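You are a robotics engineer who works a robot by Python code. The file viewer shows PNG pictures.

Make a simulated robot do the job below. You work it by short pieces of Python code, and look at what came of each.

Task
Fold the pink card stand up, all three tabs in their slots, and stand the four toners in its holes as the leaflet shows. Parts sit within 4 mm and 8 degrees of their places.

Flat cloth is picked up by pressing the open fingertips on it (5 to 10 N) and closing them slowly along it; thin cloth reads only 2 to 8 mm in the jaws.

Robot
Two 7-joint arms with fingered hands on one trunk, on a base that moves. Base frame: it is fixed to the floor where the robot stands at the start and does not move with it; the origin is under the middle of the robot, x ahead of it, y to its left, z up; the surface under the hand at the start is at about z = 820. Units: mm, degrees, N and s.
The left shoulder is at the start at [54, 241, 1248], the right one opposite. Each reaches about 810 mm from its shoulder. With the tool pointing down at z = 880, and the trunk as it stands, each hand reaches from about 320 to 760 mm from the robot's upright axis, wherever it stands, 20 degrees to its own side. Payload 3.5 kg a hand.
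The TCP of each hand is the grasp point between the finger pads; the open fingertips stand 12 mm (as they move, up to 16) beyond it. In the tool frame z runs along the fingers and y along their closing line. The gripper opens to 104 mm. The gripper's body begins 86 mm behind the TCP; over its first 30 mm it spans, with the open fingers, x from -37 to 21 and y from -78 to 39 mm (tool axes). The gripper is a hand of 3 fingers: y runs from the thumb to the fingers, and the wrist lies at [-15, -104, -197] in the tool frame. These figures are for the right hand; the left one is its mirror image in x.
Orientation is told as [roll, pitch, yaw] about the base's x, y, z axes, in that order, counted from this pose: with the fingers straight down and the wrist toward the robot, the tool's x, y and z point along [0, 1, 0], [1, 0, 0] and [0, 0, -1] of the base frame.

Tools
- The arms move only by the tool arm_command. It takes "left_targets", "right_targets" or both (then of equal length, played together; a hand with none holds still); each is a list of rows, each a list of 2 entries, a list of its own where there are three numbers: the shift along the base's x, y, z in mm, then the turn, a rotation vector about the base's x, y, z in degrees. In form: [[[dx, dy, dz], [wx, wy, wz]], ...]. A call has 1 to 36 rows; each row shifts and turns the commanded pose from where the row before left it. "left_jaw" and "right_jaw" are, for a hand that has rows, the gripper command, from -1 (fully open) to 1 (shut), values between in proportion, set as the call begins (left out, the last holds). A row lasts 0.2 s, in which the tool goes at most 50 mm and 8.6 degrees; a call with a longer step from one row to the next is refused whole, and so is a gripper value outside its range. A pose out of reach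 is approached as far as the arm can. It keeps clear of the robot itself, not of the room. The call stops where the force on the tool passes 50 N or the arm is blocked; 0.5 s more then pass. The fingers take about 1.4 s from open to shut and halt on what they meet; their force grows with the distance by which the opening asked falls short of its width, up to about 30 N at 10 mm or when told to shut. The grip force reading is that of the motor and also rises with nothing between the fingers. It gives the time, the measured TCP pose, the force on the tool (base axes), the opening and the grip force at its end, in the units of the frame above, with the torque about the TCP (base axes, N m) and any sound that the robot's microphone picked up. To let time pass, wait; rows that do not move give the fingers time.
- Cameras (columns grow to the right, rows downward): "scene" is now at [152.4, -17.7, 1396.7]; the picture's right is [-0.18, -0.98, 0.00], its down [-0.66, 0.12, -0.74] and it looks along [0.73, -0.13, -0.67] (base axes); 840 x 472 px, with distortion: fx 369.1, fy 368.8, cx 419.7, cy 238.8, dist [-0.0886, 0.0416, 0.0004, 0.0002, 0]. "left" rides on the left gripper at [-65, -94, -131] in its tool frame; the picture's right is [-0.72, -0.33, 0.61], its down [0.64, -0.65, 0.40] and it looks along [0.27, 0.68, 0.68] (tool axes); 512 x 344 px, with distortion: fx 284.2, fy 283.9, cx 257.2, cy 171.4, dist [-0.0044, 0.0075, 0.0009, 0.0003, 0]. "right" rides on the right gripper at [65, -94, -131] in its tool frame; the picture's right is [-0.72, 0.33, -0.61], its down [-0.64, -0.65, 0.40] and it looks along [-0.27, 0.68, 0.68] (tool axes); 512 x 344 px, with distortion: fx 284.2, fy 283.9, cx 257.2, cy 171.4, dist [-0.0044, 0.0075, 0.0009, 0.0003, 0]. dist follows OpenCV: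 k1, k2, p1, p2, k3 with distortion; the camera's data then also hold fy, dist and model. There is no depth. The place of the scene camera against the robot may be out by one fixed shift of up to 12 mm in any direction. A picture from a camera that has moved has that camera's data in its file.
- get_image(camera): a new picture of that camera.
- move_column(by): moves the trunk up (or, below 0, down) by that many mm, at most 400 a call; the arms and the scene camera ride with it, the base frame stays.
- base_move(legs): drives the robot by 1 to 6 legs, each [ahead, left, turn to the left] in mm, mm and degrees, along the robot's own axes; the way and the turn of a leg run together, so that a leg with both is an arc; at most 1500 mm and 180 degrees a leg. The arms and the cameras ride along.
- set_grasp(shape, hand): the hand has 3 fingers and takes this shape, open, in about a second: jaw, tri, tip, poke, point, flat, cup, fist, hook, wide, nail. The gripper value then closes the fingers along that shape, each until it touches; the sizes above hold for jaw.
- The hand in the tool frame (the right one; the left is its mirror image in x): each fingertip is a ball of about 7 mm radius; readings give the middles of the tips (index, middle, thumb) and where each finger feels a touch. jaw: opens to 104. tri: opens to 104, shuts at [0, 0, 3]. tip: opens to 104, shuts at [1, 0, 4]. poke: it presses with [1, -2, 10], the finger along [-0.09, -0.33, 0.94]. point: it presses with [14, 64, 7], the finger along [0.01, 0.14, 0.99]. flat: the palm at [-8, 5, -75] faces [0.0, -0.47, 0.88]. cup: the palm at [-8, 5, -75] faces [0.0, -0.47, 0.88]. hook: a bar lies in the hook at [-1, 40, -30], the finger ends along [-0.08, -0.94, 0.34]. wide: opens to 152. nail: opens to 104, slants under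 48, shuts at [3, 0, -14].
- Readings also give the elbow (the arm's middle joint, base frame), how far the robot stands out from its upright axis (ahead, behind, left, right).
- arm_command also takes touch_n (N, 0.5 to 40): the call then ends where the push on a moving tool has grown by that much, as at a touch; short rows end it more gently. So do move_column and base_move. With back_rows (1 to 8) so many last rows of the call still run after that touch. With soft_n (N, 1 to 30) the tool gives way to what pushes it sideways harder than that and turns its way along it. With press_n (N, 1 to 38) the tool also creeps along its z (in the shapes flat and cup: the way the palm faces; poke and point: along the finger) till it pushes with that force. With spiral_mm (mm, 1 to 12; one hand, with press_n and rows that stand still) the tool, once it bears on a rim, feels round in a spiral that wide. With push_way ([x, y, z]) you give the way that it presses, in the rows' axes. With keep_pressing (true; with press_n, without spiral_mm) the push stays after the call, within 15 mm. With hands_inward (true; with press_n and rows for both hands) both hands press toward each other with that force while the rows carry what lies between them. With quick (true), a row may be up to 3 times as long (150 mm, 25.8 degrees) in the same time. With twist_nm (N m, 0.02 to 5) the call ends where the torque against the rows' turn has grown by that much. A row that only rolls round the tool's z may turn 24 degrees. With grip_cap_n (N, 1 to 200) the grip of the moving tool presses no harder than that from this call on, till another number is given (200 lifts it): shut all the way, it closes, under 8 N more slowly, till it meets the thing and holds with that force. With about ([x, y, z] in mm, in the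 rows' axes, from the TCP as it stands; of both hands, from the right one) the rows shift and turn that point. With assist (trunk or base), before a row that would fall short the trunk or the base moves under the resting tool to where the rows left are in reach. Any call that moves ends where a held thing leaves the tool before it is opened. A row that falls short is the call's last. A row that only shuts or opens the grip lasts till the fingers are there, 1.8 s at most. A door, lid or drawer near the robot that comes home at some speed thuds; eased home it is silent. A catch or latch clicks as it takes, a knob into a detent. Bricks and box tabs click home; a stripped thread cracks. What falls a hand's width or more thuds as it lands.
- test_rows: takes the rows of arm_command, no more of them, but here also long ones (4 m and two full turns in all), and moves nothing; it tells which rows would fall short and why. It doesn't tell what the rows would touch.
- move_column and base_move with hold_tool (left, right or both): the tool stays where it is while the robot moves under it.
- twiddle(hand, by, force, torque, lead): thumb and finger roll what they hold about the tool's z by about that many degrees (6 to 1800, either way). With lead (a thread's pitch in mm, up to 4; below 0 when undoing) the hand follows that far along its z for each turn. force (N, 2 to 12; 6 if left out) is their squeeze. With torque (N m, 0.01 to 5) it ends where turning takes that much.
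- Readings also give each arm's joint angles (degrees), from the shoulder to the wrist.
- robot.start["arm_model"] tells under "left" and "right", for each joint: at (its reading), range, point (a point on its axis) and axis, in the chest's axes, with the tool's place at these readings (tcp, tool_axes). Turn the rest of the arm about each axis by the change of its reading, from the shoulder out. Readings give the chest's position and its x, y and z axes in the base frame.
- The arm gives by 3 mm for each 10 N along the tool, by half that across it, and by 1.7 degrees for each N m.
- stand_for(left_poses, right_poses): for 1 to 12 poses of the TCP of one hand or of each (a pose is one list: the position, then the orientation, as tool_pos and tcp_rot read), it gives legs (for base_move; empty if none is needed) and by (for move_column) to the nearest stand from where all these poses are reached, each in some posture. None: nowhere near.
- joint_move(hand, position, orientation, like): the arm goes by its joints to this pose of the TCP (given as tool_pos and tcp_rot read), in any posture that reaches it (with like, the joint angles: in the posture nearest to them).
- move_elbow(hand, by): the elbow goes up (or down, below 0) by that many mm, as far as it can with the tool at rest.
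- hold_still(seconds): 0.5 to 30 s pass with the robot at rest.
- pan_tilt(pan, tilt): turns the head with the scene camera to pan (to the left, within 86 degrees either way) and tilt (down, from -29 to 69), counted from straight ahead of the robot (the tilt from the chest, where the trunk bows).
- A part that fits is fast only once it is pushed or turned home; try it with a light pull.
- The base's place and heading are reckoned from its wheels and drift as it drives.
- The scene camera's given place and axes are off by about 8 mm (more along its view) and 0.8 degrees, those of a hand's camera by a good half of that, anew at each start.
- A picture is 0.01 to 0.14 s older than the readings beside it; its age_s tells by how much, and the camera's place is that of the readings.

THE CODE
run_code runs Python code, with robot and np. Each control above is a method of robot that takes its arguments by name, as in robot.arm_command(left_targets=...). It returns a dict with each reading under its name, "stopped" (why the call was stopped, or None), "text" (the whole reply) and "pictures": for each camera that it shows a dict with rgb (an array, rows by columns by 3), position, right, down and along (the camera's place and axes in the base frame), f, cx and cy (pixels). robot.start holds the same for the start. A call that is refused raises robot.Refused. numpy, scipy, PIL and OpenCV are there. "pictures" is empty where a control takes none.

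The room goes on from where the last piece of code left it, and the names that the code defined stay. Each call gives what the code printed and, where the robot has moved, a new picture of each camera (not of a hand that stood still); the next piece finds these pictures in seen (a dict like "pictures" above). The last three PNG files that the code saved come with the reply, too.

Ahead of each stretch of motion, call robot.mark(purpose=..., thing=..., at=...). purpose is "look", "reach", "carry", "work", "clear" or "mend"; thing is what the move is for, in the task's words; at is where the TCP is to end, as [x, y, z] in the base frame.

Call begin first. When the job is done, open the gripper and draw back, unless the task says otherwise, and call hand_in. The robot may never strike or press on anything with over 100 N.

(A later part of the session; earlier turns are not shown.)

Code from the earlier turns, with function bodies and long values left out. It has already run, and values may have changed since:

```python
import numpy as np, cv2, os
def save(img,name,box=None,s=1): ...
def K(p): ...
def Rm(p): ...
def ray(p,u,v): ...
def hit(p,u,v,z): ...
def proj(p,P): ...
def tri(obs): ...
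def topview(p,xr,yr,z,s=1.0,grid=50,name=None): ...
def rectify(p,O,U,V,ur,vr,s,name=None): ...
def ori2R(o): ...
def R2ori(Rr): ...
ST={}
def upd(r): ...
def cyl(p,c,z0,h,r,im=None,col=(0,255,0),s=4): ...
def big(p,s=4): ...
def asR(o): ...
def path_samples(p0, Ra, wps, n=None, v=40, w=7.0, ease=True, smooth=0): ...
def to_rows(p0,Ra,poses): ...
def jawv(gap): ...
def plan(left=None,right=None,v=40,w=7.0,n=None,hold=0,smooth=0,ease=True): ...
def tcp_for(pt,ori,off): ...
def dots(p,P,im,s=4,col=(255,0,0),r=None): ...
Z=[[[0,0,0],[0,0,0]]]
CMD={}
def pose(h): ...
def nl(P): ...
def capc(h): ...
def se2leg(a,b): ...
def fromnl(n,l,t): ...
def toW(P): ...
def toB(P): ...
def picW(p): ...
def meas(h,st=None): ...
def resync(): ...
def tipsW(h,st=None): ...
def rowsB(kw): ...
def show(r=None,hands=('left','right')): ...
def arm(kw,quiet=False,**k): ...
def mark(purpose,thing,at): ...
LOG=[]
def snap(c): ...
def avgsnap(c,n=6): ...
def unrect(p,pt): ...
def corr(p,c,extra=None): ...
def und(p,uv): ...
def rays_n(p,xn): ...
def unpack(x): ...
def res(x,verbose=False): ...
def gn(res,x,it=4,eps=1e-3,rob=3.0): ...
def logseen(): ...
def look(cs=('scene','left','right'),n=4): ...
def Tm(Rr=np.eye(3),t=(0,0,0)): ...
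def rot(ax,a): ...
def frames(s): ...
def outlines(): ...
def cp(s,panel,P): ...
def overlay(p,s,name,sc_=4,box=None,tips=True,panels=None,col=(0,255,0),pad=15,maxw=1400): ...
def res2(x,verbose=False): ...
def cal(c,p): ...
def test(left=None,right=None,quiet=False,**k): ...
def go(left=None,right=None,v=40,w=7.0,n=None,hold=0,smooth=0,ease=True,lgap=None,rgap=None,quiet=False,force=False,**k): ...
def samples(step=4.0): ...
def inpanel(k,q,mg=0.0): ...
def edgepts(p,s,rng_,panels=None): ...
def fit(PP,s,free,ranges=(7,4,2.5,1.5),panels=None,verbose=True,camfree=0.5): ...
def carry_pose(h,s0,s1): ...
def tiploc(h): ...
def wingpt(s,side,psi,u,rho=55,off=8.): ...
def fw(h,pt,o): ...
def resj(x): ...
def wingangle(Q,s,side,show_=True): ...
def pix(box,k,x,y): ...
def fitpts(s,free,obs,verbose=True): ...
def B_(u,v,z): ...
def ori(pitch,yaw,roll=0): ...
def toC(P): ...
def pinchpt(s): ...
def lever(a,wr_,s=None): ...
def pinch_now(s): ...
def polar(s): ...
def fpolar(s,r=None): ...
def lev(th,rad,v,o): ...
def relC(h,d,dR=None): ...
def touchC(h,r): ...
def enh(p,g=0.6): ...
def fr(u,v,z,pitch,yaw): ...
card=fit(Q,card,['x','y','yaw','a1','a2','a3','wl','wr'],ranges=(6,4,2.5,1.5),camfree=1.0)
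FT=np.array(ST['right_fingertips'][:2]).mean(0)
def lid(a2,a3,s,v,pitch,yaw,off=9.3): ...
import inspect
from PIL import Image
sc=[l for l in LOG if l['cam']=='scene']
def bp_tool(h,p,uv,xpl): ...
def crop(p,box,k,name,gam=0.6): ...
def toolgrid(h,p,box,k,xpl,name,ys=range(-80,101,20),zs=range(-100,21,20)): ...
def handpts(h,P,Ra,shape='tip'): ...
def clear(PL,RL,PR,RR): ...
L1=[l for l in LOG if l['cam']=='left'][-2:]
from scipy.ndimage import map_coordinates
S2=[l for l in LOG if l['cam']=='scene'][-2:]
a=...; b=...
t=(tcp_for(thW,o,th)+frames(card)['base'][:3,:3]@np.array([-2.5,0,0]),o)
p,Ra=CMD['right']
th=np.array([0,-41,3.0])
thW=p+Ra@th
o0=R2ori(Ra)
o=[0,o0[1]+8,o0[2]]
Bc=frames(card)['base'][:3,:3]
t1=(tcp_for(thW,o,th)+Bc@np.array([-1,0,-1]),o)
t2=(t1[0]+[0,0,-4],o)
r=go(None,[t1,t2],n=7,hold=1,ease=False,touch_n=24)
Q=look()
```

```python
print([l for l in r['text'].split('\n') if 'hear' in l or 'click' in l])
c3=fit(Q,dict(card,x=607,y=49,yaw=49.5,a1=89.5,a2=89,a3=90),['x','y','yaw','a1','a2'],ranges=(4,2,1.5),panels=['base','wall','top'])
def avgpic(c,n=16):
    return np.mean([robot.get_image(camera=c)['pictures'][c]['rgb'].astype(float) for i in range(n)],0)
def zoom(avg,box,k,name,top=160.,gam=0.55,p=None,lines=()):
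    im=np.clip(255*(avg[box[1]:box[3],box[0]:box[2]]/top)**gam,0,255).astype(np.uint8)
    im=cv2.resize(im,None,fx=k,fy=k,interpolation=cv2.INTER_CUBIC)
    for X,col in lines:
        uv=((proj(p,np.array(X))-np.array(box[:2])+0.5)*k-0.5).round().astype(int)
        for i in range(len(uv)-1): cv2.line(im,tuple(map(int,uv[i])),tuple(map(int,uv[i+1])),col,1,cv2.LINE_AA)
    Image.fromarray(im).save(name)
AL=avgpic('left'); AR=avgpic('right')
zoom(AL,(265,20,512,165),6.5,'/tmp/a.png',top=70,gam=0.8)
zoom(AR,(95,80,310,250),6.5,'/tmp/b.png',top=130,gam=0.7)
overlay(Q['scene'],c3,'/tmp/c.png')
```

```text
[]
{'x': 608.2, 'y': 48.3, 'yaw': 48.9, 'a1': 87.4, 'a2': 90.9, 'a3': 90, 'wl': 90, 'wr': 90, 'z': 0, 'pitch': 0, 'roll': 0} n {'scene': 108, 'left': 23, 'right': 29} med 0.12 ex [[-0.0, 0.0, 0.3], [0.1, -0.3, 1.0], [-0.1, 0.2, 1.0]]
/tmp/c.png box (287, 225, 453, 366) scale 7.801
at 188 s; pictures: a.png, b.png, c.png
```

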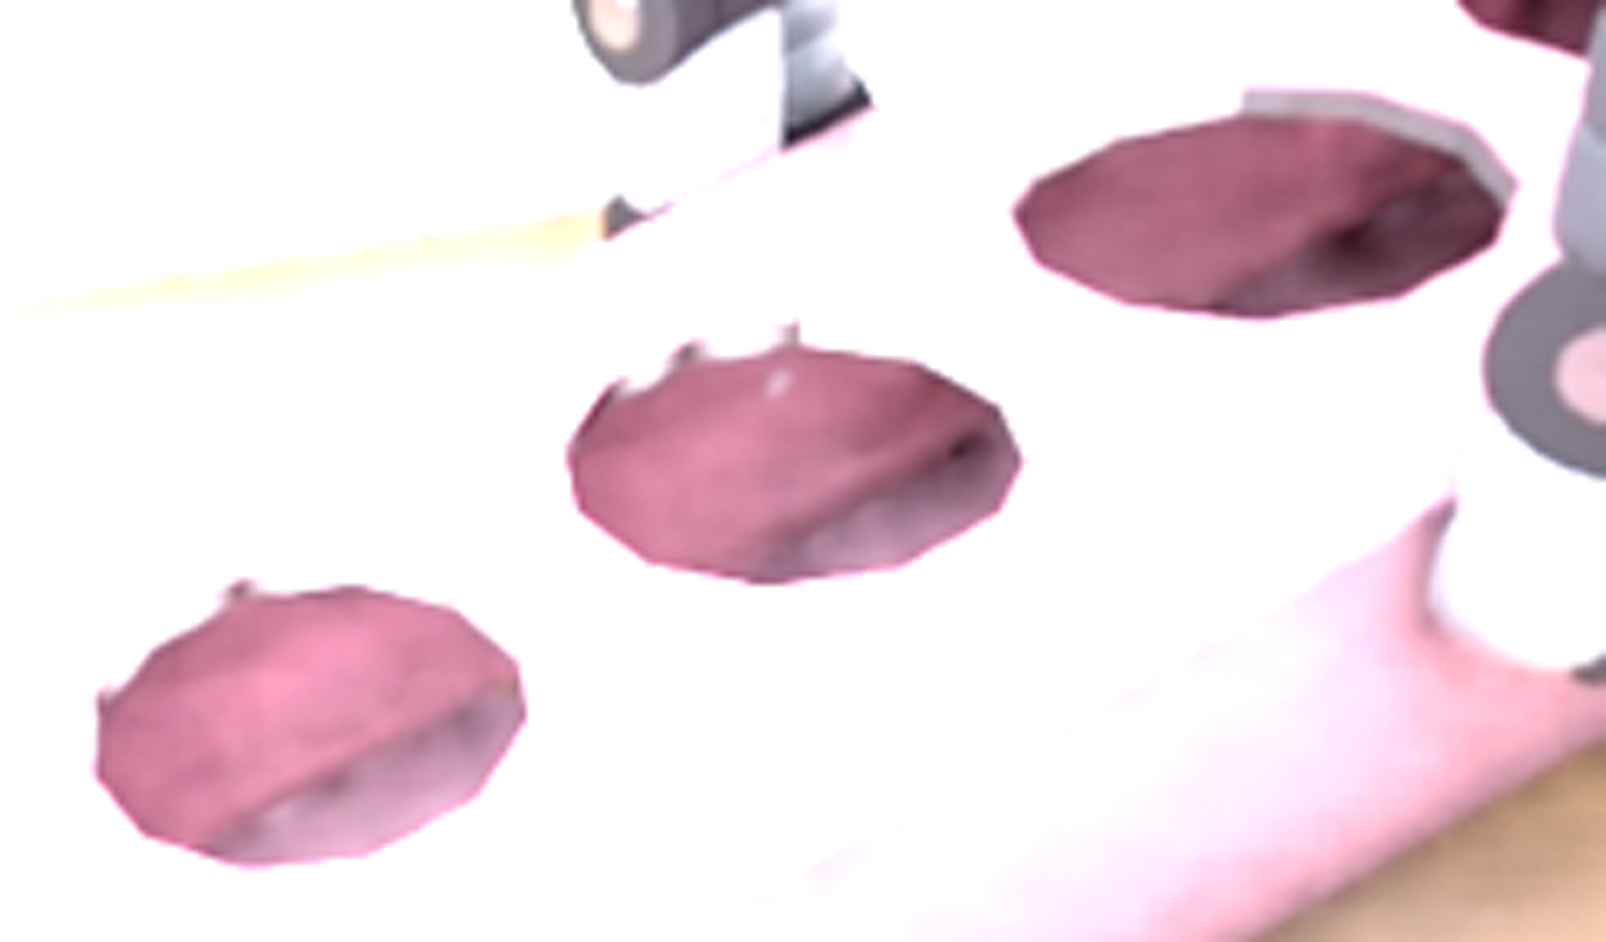

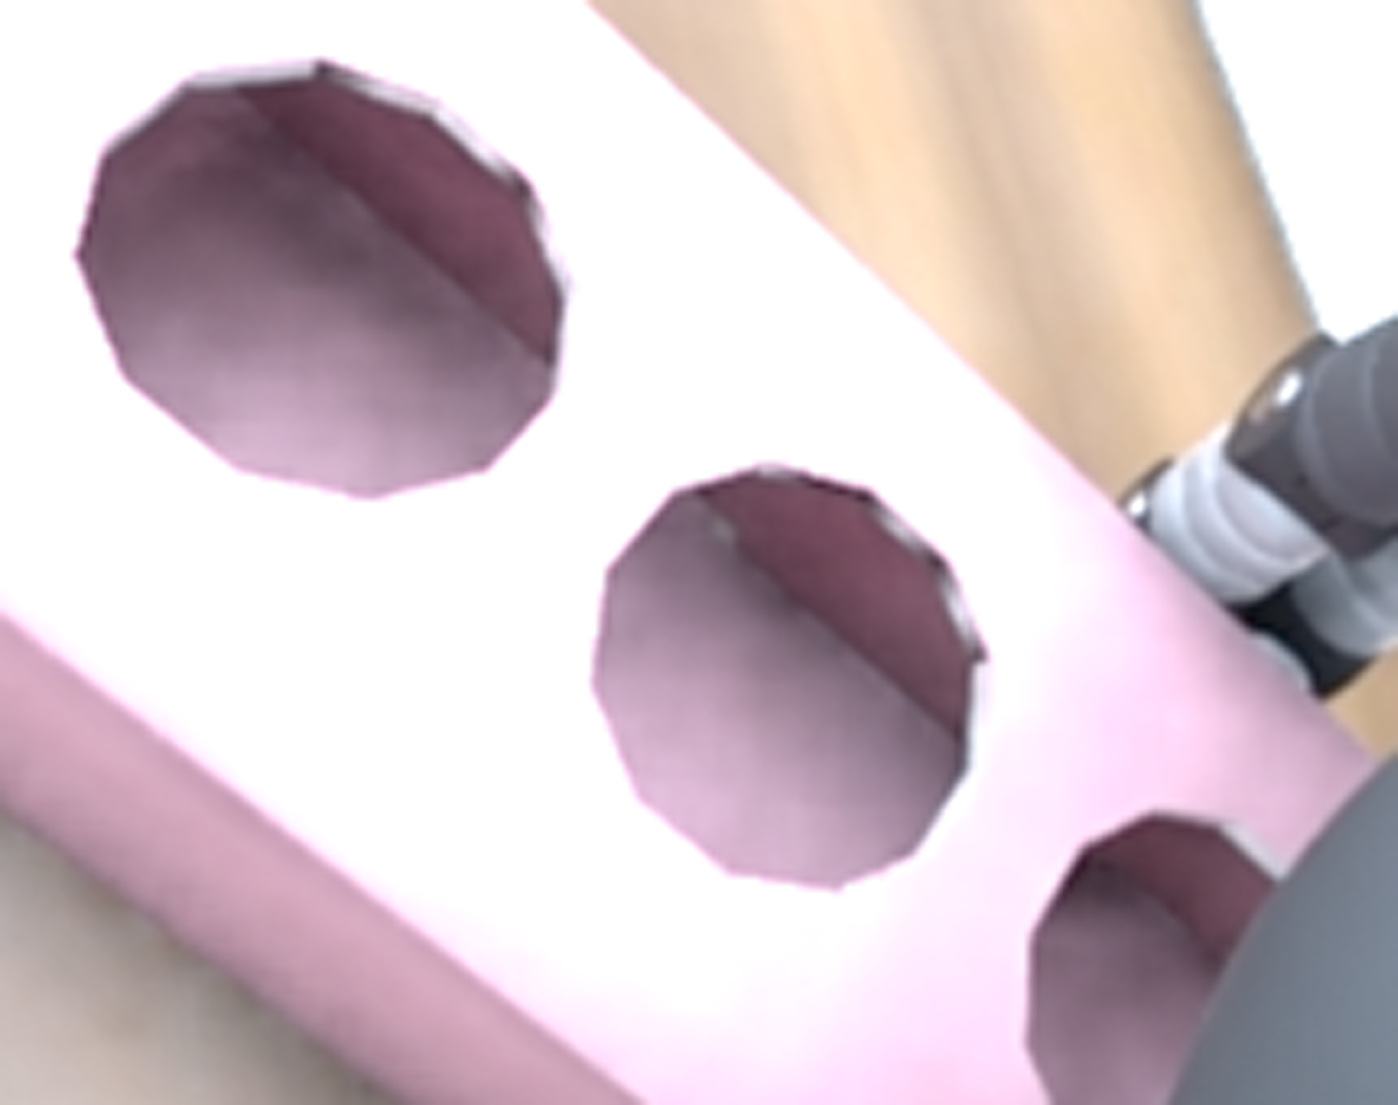

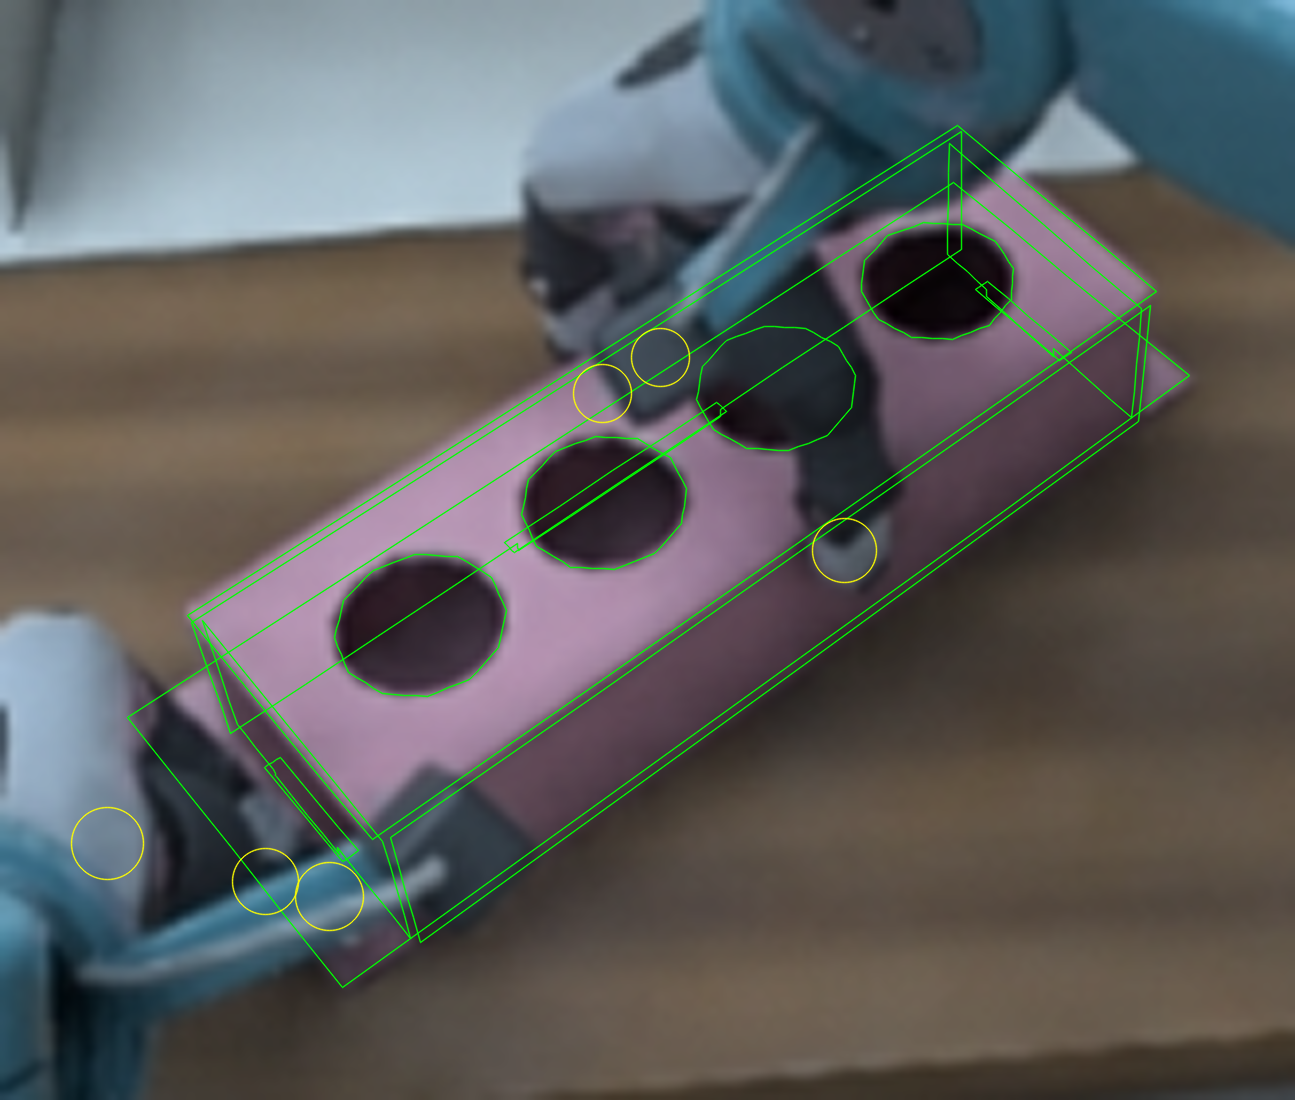

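```python
card.update(x=608.2,y=48.3,yaw=48.9,a1=89,a2=90,a3=90)
print(CMD['right'][0].round(1),R2ori(CMD['right'][1]))
t=relC('right',[0,0,-7])
mark('work','pink card stand: press the front tab into its slot',t[0])
r=go(None,[t],n=4,hold=2,ease=False,touch_n=18)
print(ST['right_fingertips'],r['right_touch'])
show(None,['left'])
print(toC(tipsW('left')),toC(tipsW('right')), toC(CMD['right'][0]+CMD['right'][1]@FT))
```

```text
[635.2  61.9 854.8] [ 0.  11.5 49.4]
t 189.2 stopped: None
right pos [637.4  64.5 856.5] rot [ 0.1  9.8 49.8] F [-0.82 -4.67 20.92] T [ 0.48 -0.4   0.02] gap 59.0 grip 29.6 
   tipsW [[661.8, 101.8, 844.6], [675.1, 92.3, 845.0], [614.6, 37.2, 859.1]] q [65.8, 4.4, -68.9, 59.6, 49.4, -62.6, 13.0]
   touchW [[659.5, 100.1, 843.9], [672.3, 88.4, 845.7], [616.6, 41.2, 860.6]]
  | heard: click
[[5.5, 45.6, 4.2], [-10.8, 46.9, 3.5], [-0.2, -35.5, 3.5]] [[6.1, 43.0, 5.4], [-11.2, 42.0, 3.7], [0.9, -31.5, 1.3]]
t 189.2 stopped: None
left pos [532.1 141.2 833.8] rot [-24.2   0.2  43.9] F [-2.94 -3.09 19.5 ] T [0.09 0.02 0.05] gap 0.0 grip 19.9 
   tipsW [[529.2, 133.4, 836.8], [510.2, 163.5, 883.5], [531.5, 149.3, 832.5]] q [62.5, 36.0, -96.4, 110.6, 10.3, -76.2, 132.0]
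[[ 12.2 115.4  12.7]
 [ 22.4 149.6  59.4]
 [ 25.7 124.2   8.4]] [[ 75.5  -5.2  20.5]
 [ 77.2 -21.5  20.9]
 [ -4.2 -12.2  35. ]] [ 86.7 -13.   18.7]
at 189 s; pictures: scene
```

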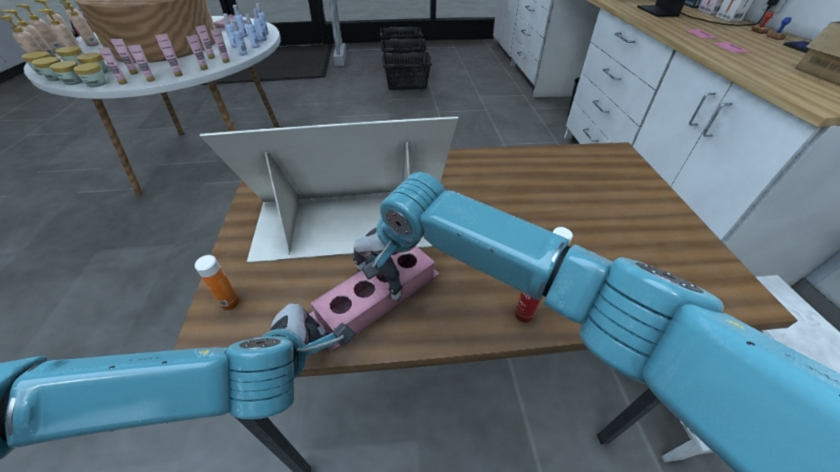

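```python
p0=robot.start['pictures']['scene']['rgb']
Image.fromarray(cv2.resize(p0,None,fx=2,fy=2,interpolation=cv2.INTER_CUBIC)).save('/tmp/a.png')
import glob,os
print(sorted(glob.glob('/tmp/*.png')+glob.glob('*.png'),key=os.path.getmtime)[:40])
```

```text
['a.png', 'b.png', 'c.png', '/tmp/q_scene.png', '/tmp/q_left.png', '/tmp/q_right.png', '/tmp/o_scene.png', '/tmp/o_left.png', '/tmp/o_right.png', '/tmp/b.png', '/tmp/c.png', '/tmp/a.png']
at 189 s; pictures: a.png
```

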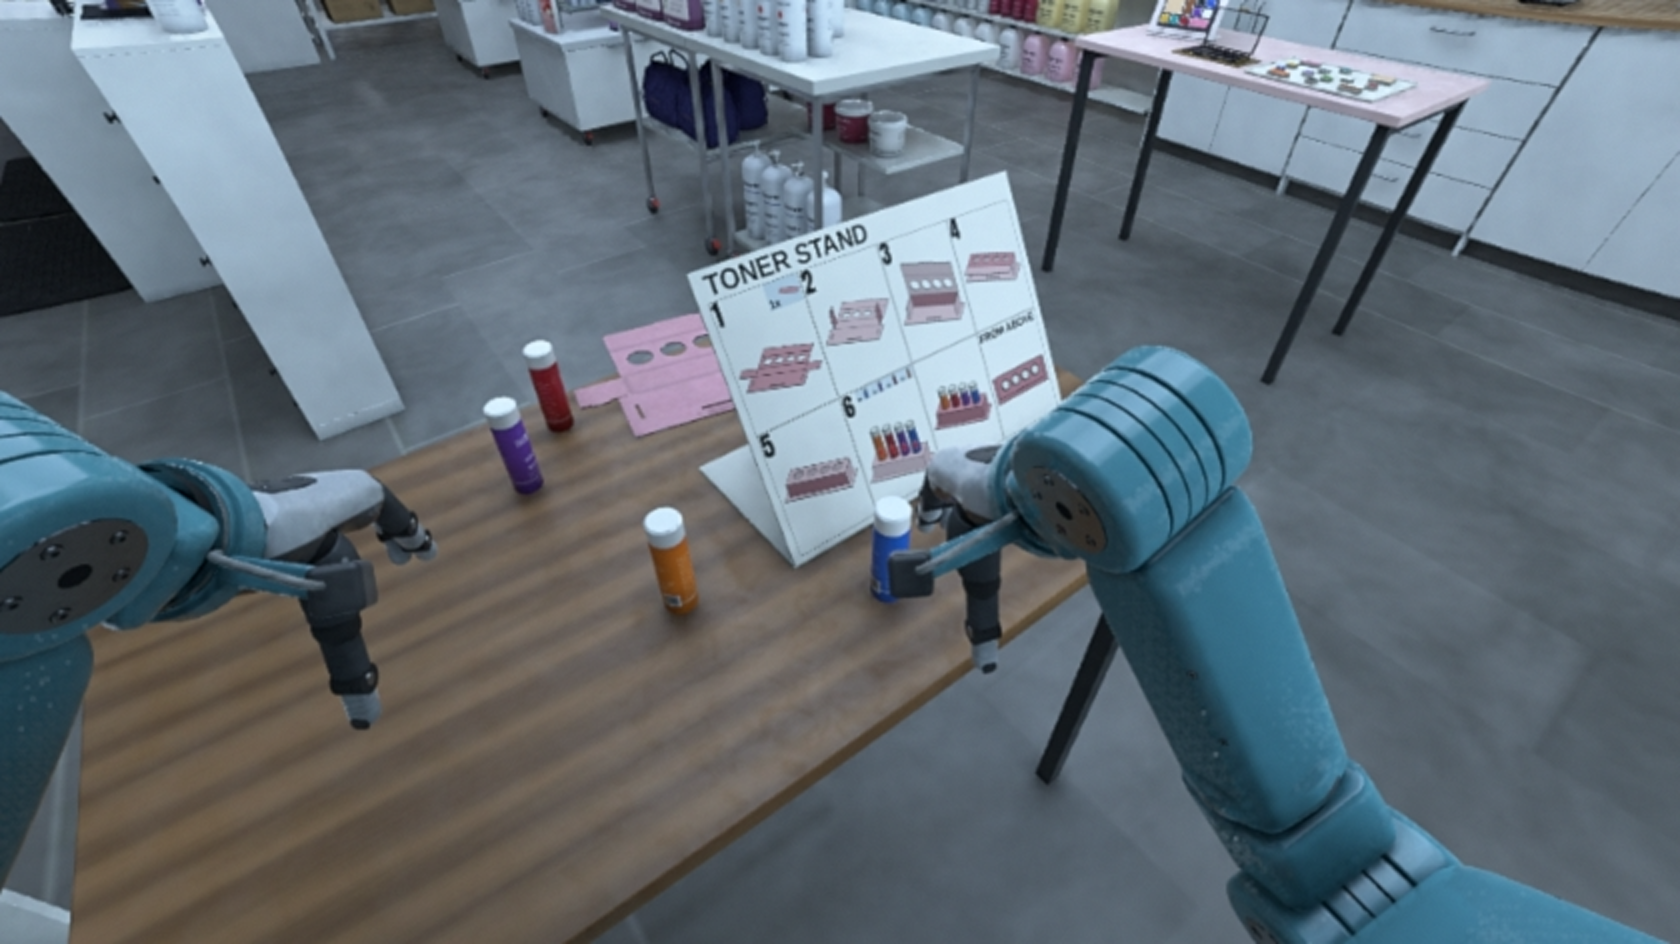

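```python
ps=cal('scene',sc[38]['p'])
def sil(p,c,z0,z1,r,n=60):
    t=np.linspace(0,2*np.pi,n,endpoint=False)
    X=np.vstack([np.stack([c[0]+r*np.cos(t),c[1]+r*np.sin(t),np.full(n,z)],1) for z in(z0,z1)])
    return cv2.convexHull(proj(p,X).astype(np.float32))[:,0]
def capfit(p,c0,zt=933.5,hc=20,r=17,free_z=False):
    # fit white cap silhouette
    uv=sil(p,c0,zt-hc,zt,r); b=np.r_[uv.min(0)-10,uv.max(0)+10].astype(int); b=np.clip(b,0,[p['rgb'].shape[1],p['rgb'].shape[0]]*2); S=6
    im=cv2.resize(np.ascontiguousarray(p['rgb'][b[1]:b[3],b[0]:b[2]]),None,fx=S,fy=S,interpolation=cv2.INTER_CUBIC).astype(float)
    wh=im.min(2); hi=np.percentile(wh,75); M=np.clip((wh-60)/(110-60),0,1)*((im.max(2)-im.min(2))<55)
    def ren(x):
        m=np.zeros(M.shape,np.uint8); q=(sil(p,x[:2],x[2]-hc,x[2],r)-b[:2]+0.5)*S-0.5
        cv2.fillConvexPoly(m,(q*16).round().astype(np.int32),255,cv2.LINE_AA,4); return m/255.
    from scipy.optimize import minimize
    f=lambda x:np.abs(ren(np.r_[x,zt])-M).sum()
    so=minimize(f,c0,method='Nelder-Mead',options=dict(initial_simplex=np.array(c0)+[[0,0],[3,0],[0,3]],xatol=0.05,fatol=1))
    return so.x
ton={'orange':(587,343),'blue':(644,-342),'red':(623,-187),'purple':(722,-240)}
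tiles=[]
for k in ton:
    c=capfit(ps,np.array(ton[k],float)); print(k,c.round(1)); ton[k]=c
    im=big(ps,8); cyl(ps,c,821.5,92,16.7,im,s=8); cyl(ps,c,913.5,20,17,im,s=8,col=(255,0,0))
    uv=(proj(ps,np.array([[c[0],c[1],880]]))[0]*8).astype(int); tiles.append(im[uv[1]-280:uv[1]+280,uv[0]-220:uv[0]+220])
Image.fromarray(np.hstack(tiles)).save('/tmp/a.png')
```

```text
orange [588.  342.9]
blue [ 646.2 -345.4]
red [ 627.  -188.4]
purple [ 724.6 -241.5]
at 189 s; pictures: a.png
```

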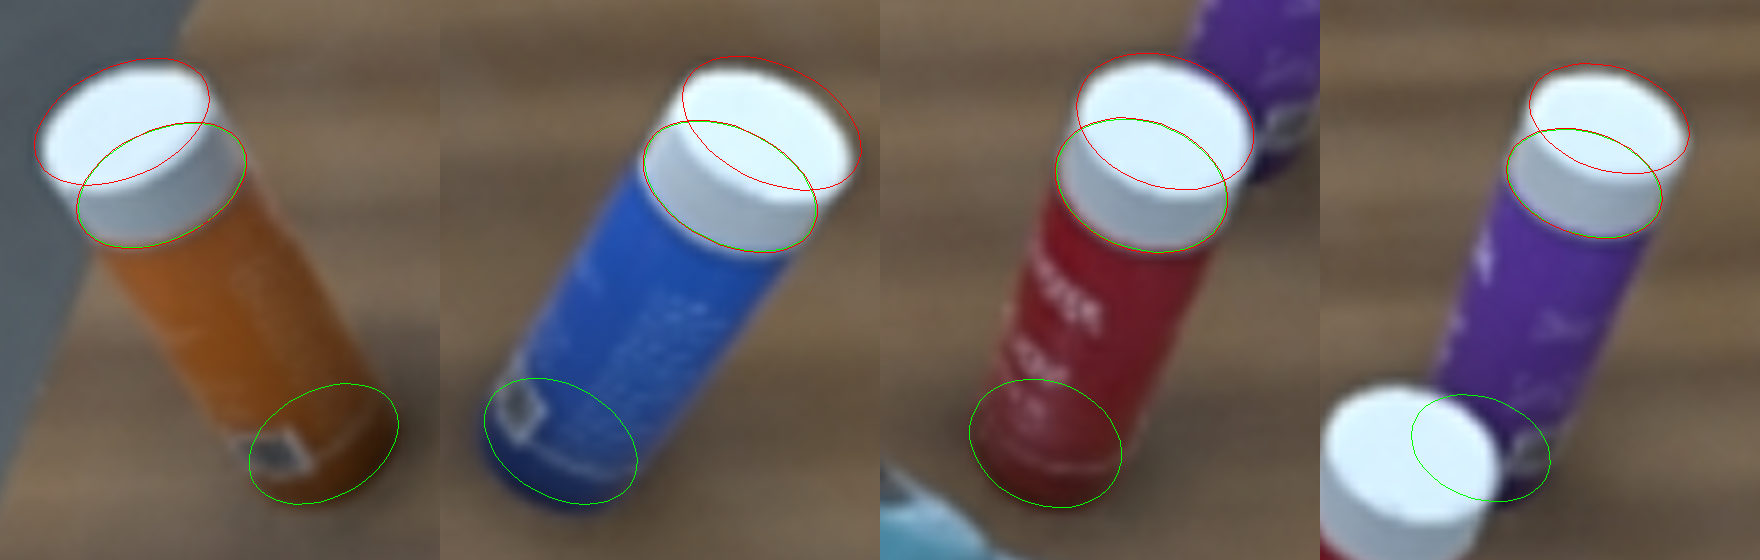

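```python
ton={'orange':np.array([587,343.]),'blue':np.array([644,-342.5]),'red':np.array([624,-187.]),'purple':np.array([722,-240.])}
CMD['right']=(np.array([635.2,61.9,847.8]),asR([0,11.5,49.4])); CMD['left']=meas('left')
Pm,Rm=meas('right')
tgt=dict(card,x=600,y=17,yaw=4)
def handat(c,dz):
    dR=rot('z',c['yaw']-card['yaw']); P=dR@(Pm-[card['x'],card['y'],0])+[c['x'],c['y'],dz]; return (P,R2ori(dR@Rm))
hT=handat(tgt,0); print(hT)
def rows(h,wps,n,start=None,**k):
    p,Ra=start or pose(h); S=path_samples(p,Ra,wps,n,40,7,k.get('ease',True),k.get('smooth',0)); return to_rows(p,Ra,S),S[-1]
r1,e1=rows('right',[(Pm,R2ori(Rm))],3,ease=False)
mid=handat(dict(card,x=603,y=40,yaw=42),6)
r2,e2=rows('right',[mid,(hT[0]+[0,0,6],hT[1]),(hT[0]+[0,0,-1],hT[1])],10,start=e1,smooth=1)
l0=relC('left',[0,22,32])
lw=[(l0[0],R2ori(l0[1])),(np.array([520,215,935.]),[-12,0,32]),(np.array([555,300,985.]),[0,0,15])]
rl,el=rows('left',lw,10,smooth=1)
kw=dict(right_targets=r1+r2,left_targets=rl+Z*3)
print(robot.test_rows(**rowsB(kw))['text'][:400])
print(np.round([np.linalg.norm(a[1]) for a in kw['right_targets']],1),np.round([a[0][2] for a in kw['right_targets']],1),np.round([np.linalg.norm(a[0]) for a in rl],1))
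```

```text
(array([632.11792235,   7.81726115, 856.5       ]), array([0.1, 9.8, 4.9]))
every row is in reach
left fingertips at the last pose, as now bent (base frame): [[1108.0, -203.0, 974.0], [1107.0, -217.0, 1031.0], [1100.0, -218.0, 975.0]]
right fingertips at the last pose, as now bent (base frame): [[929.0, 45.0, 843.0], [924.0, 61.0, 844.0], [1004.0, 73.0, 858.0]]
[0.6 0.6 0.6 2.8 5.1 5.1 5.1 5.1 5.1 5.1 5.1 5.1 1.1] [ 2.9  2.9  2.9  2.7  2.4  0.9 -0.   0.   0.   0.   0.  -1.8 -5.2] [18.5 23.6 26.2 26.6 25.9 25.  24.9 25.  21.5 14.7]
at 189 s; pictures: scene
```

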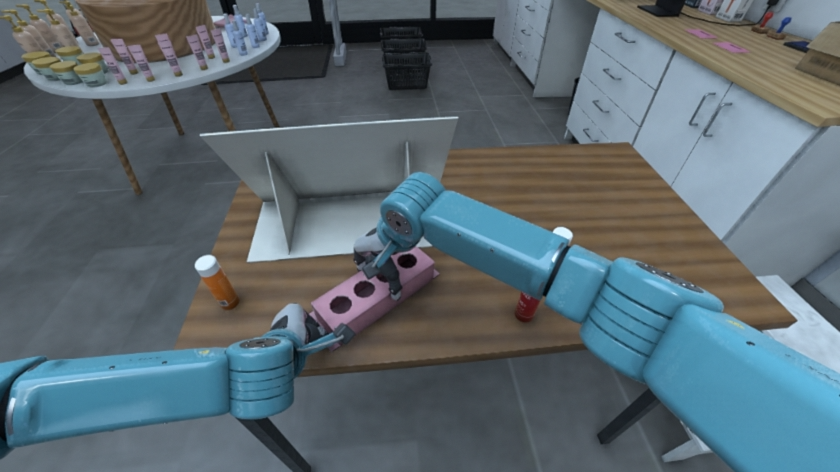

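```python
mark('carry','pink card stand back to its place',hT[0])
r=arm(kw)
mark('reach','orange toner',meas('left')[0])
r2_=upd(robot.set_grasp(shape='jaw',hand='left')); CMD['left']=meas('left'); show(None,['left'])
Q=look(); c3=fit(Q,dict(tgt,a1=90,a2=90),['x','y','yaw','a1','a2'],ranges=(6,4,2,1.5),panels=['base','wall','top'])
for c in Q: overlay(Q[c],c3,f'/tmp/o_{c}.png')
```

```text
t 192.7 stopped: None
left pos [554.1 300.  973.5] rot [ 0.6  0.3 15.5] F [0.11 1.1  0.6 ] T [ 0.02 -0.01  0.  ] gap 0.0 grip 20.2 
   tipsW [[545.8, 293.6, 974.7], [551.9, 307.2, 1031.8], [556.9, 307.8, 974.4]] q [90.2, 56.7, -94.6, 111.2, 49.2, -66.0, 68.5]
right pos [632.1  11.3 858.9] rot [0.1 9.3 5.4] F [-1.5   1.72  6.  ] T [ 0.08 -0.33  0.22] gap 59.5 grip 29.7 
   tipsW [[675.7, 21.0, 847.4], [678.5, 6.1, 847.9], [597.3, 6.7, 860.9]] q [60.3, 10.3, -67.3, 76.5, 27.5, -82.1, 64.6]
   touchW [[671.3, 21.6, 847.4], [675.0, 5.1, 847.7], [600.9, 7.4, 862.1]]
t 193.6 stopped: None
left pos [554.3 300.1 973.4] rot [ 0.6  0.3 15.5] F [0.04 0.2  0.3 ] T [-0.01  0.01  0.01] gap 95.3 grip 0.1 
   tipsW [[608.1, 310.8, 968.8], [599.5, 323.6, 967.9], [503.0, 287.1, 971.2]] q [90.2, 56.7, -94.6, 111.2, 49.2, -66.0, 68.5]
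Traceback (most recent call last):
  File "code92", line 5, in <module>
    Q=look(); c3=fit(Q,dict(tgt,a1=90,a2=90),['x','y','yaw','a1','a2'],ranges=(6,4,2,1.5),panels=['base','wall','top'])
  File "code23", line 16, in look
    LOG.append(dict(cam=c,p=p,st=dict(ST))); o[c]=cal(c,p)
                                                  ~~~^^^^^
  File "code24", line 21, in cal
    q=corr(q,CAL[c]); q['cal']=True; return q
  File "code21", line 3, in corr
    q=dict(p); Rc=Rm(p)
                  ~~^^^
TypeError: 'numpy.ndarray' object is not callable
at 194 s; pictures: scene, right, left
```

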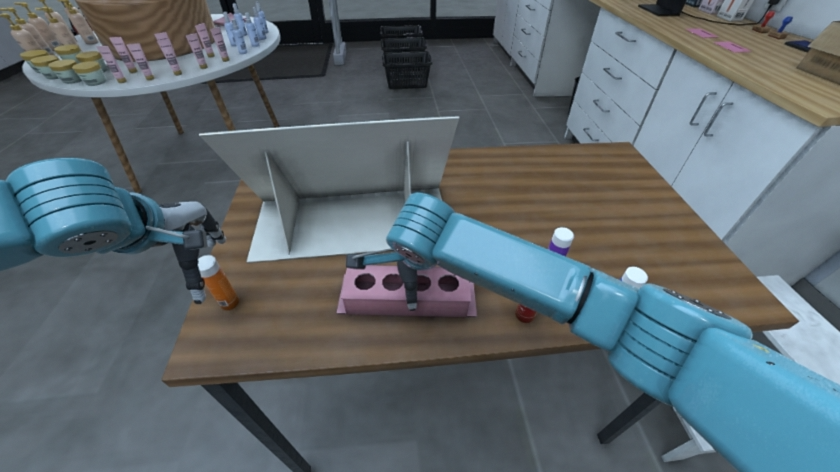

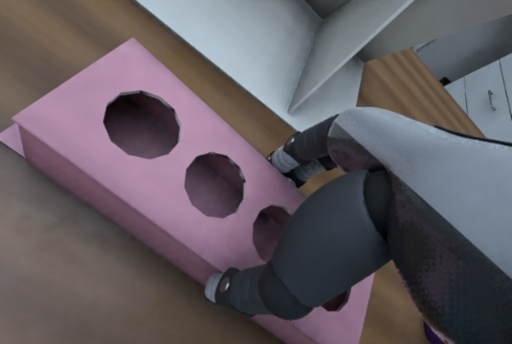

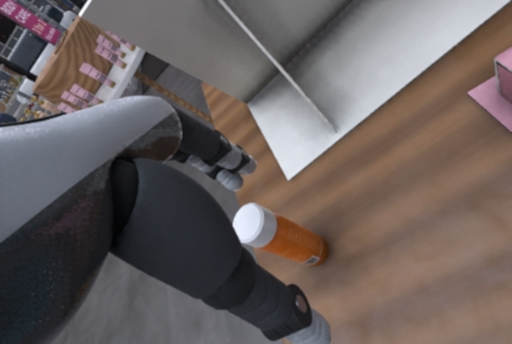

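```python
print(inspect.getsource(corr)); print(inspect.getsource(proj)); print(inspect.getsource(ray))
import types
def names(f):
    s=set(f.__code__.co_names)
    for c in f.__code__.co_consts:
        if isinstance(c,types.CodeType): s|=set(c.co_names)
    return s
used=set()
for f in (look,fit,fitpts,overlay,go,arm,plan,path_samples,to_rows,rowsB,edgepts,proj,ray,corr,cal,picW,meas,pose,upd,show,tipsW,frames,cp,asR,R2ori,ori,rot,outlines,mark,test,relC,toC): used|=names(f)
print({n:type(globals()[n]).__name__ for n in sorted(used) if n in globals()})
```

```text
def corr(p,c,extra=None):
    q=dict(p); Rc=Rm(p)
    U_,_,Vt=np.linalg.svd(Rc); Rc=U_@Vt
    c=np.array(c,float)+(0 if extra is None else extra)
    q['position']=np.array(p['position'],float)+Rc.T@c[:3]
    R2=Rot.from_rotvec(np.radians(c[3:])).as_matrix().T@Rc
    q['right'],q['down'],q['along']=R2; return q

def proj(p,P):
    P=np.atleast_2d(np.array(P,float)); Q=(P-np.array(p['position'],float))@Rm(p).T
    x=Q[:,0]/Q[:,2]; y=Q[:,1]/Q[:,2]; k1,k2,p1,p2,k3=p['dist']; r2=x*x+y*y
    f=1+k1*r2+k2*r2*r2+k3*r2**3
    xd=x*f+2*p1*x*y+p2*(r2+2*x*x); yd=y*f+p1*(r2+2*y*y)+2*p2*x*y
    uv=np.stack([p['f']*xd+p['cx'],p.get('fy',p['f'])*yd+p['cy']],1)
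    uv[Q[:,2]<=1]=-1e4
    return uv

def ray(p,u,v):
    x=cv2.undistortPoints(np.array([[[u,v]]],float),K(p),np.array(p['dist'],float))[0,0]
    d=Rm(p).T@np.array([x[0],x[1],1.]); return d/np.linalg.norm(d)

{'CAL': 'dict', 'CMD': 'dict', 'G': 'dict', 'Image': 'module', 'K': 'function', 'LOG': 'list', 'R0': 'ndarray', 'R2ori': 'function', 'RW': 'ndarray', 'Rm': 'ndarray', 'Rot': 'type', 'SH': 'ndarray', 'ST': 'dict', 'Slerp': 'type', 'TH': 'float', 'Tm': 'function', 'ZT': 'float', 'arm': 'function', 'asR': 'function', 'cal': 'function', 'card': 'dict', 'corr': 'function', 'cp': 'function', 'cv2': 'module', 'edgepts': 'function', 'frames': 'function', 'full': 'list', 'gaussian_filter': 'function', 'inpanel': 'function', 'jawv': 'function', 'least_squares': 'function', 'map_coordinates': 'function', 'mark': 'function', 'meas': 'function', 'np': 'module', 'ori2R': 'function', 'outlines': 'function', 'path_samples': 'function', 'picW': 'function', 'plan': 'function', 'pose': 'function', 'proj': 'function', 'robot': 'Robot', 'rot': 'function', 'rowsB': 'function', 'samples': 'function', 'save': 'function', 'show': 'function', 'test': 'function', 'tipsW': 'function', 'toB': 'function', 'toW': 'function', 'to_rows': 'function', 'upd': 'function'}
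at 194 s; pictures: none, as the robot has not moved
```

```python
def Rm(p): return np.array([p['right'],p['down'],p['along']],float)
Q=look(); c3=fit(Q,dict(tgt,a1=90,a2=90),['x','y','yaw','a1','a2'],ranges=(6,4,2,1.5),panels=['base','wall','top'])
for c in ('scene','right'): overlay(Q[c],c3,f'/tmp/o_{c}.png')
def tonview(pics,c,z0=821.5,half=60,name='/tmp/t.png',px=640,rr=16.7,extra=None):
    tiles=[]
    for p in pics:
        uv=proj(p,np.array([[c[0],c[1],z0],[c[0],c[1],z0+110]])); m=uv.mean(0); d=(np.array([c[0],c[1],z0+110])-p['position'])@p['along']
        hw=max(np.abs(uv-m).max()+30*p['f']/d,30); s=px/(2*hw)
        M=np.array([[s,0,px/2-s*m[0]],[0,s,px/2-s*m[1]]]); im=cv2.warpAffine(np.ascontiguousarray(p['rgb']),M,(px,px),flags=cv2.INTER_CUBIC)
        t_=np.linspace(0,2*np.pi,50)
        for z,col in((z0,(0,255,0)),(z0+92,(0,255,0)),(z0+110,(255,0,0))):
            q=proj(p,np.stack([c[0]+rr*np.cos(t_),c[1]+rr*np.sin(t_),np.full(50,z)],1))@M[:,:2].T+M[:,2]
            cv2.polylines(im,[(q*16).round().astype(np.int32)],True,col,1,cv2.LINE_AA,4)
        tiles.append(im)
    Image.fromarray(np.hstack(tiles)).save(name)
tonview([Q['scene'],Q['left']],ton['orange'])
```

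```text
{'x': 602.9, 'y': 18.6, 'yaw': 5.3, 'a1': 86.1, 'a2': 92.2, 'a3': 90, 'wl': 90, 'wr': 90, 'z': 0, 'pitch': 0, 'roll': 0} n {'scene': 138, 'left': 13, 'right': 64} med 0.13 ex [[0.1, -0.1, 0.2], [0.0, -0.9, 0.0], [-0.4, 0.2, 1.0]]
/tmp/o_scene.png box (321, 250, 491, 330) scale 8.235
/tmp/o_right.png box (0, 24, 390, 344) scale 3.438
at 194 s; pictures: o_scene.png, o_right.png, t.png
```

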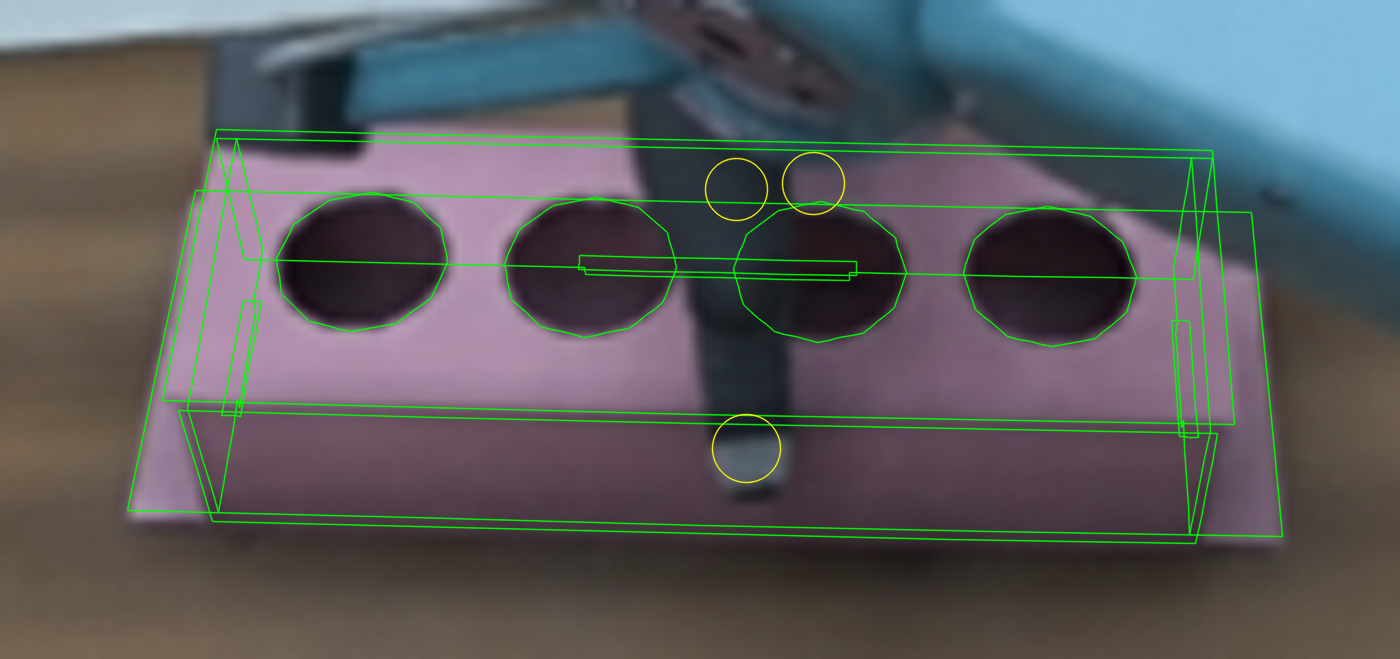

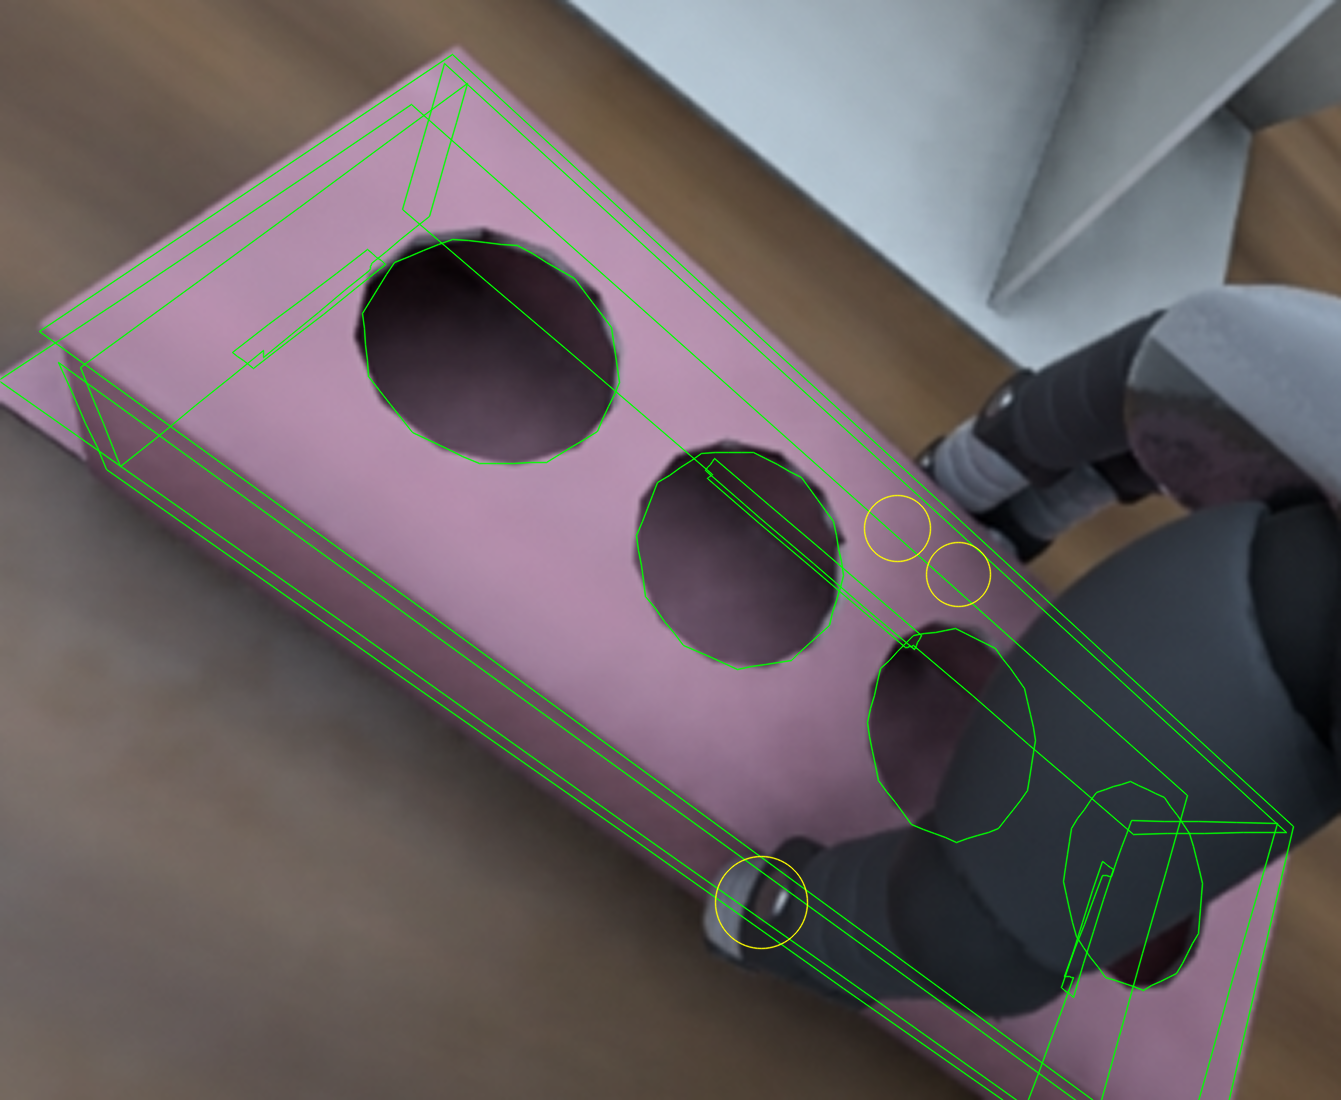

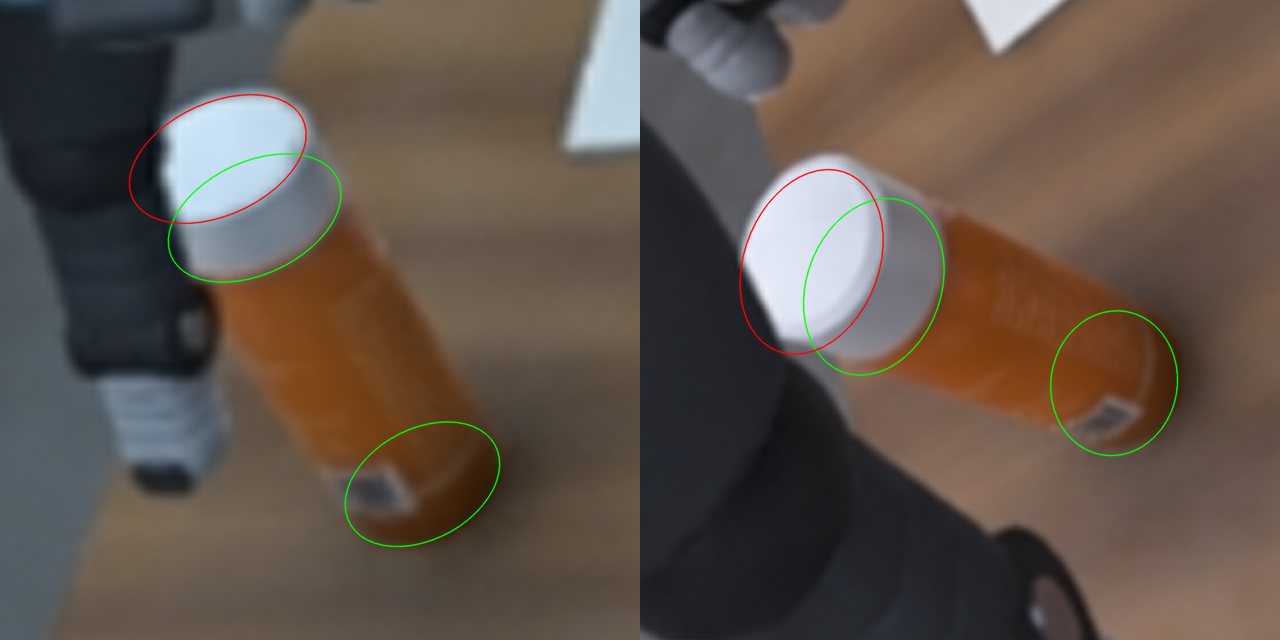

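```python
card.update(x=601,y=18.5,yaw=5.3,a1=89.5,a2=90,a3=90)
ton['orange']=np.array([589.5,341.8])
CAP={'right':np.array([-2.5,0,0]),'left':np.array([1.5,0,0])}
def over(h,c,z,yaw): o=[0,0,yaw]; return (tcp_for([c[0],c[1],z],o,CAP[h]),o)
p,Ra=pose('right'); print(p,R2ori(Ra))
tR=over('right',ton['red'],962,5); tL=over('left',ton['orange'],962,15)
rr,e=rows('right',[(p+[0,0,62],[0,5,5]),(np.array([630,-45,972.]),[0,0,5]),(np.array([626,-140,972.]),[0,0,5]),tR],9,smooth=1)
rl,e=rows('left',[tL],5)
kw=dict(right_targets=Z*2+rr,left_targets=Z*6+rl,right_jaw=jawv(96),left_jaw=jawv(60))
print(robot.test_rows(**rowsB({k:v for k,v in kw.items() if 'targets' in k}))['text'][:60], np.round([np.linalg.norm(a[0]) for a in rr]))
mark('reach','red toner (right), orange toner (left)',tR[0])
r=arm(kw)
Q=look(); c3=fit(Q,card,['x','y','yaw','a1','a2'],ranges=(4,2,1.5),panels=['base','wall','top'])
overlay(Q['scene'],c3,'/tmp/o_scene.png')
tonview([Q['scene'],Q['left']],ton['orange'],name='/tmp/t1.png'); tonview([Q['scene'],Q['right']],ton['red'],name='/tmp/t2.png')
```

```text
[632.11792235   7.81726115 855.5       ] [0.1 9.8 4.9]
every row is in reach
left fingertips at the last pose, as n [23. 29. 32. 33. 32. 34. 35. 30. 20.]
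t 199.0 stopped: None
left pos [590.  341.8 962. ] rot [ 0.1  0.1 15.1] F [-0.22  0.45  0.1 ] T [ 0.04 -0.01  0.02] gap 60.2 grip 0.1 
   tipsW [[627.5, 345.7, 958.4], [622.6, 362.0, 958.0], [553.2, 332.0, 958.7]] q [88.8, 55.4, -93.9, 98.5, 53.2, -58.0, 58.5]
right pos [ 625.6 -182.   962.5] rot [-0.1  0.4  5.5] F [ 0.73 -0.96 -0.1 ] T [-0.04  0.01  0.01] gap 93.9 grip 0.0 
   tipsW [[679.8, -171.4, 958.5], [681.1, -188.3, 958.1], [569.7, -187.6, 960.4]] q [56.2, 48.3, -55.6, 118.1, 35.4, -87.1, 62.3]
{'x': 600.6, 'y': 21.0, 'yaw': 2.2, 'a1': 89.9, 'a2': 88.3, 'a3': 90, 'wl': 90, 'wr': 90, 'z': 0, 'pitch': 0, 'roll': 0} n {'scene': 168, 'left': 0, 'right': 27} med 0.11 ex [[-0.0, -0.1, 0.1], [0.0, 0.0, 0.0], [0.0, 1.1, 0.1]]
/tmp/o_scene.png box (320, 247, 489, 334) scale 8.284
at 199 s; pictures: scene, right, left, o_scene.png, t1.png, t2.png
```

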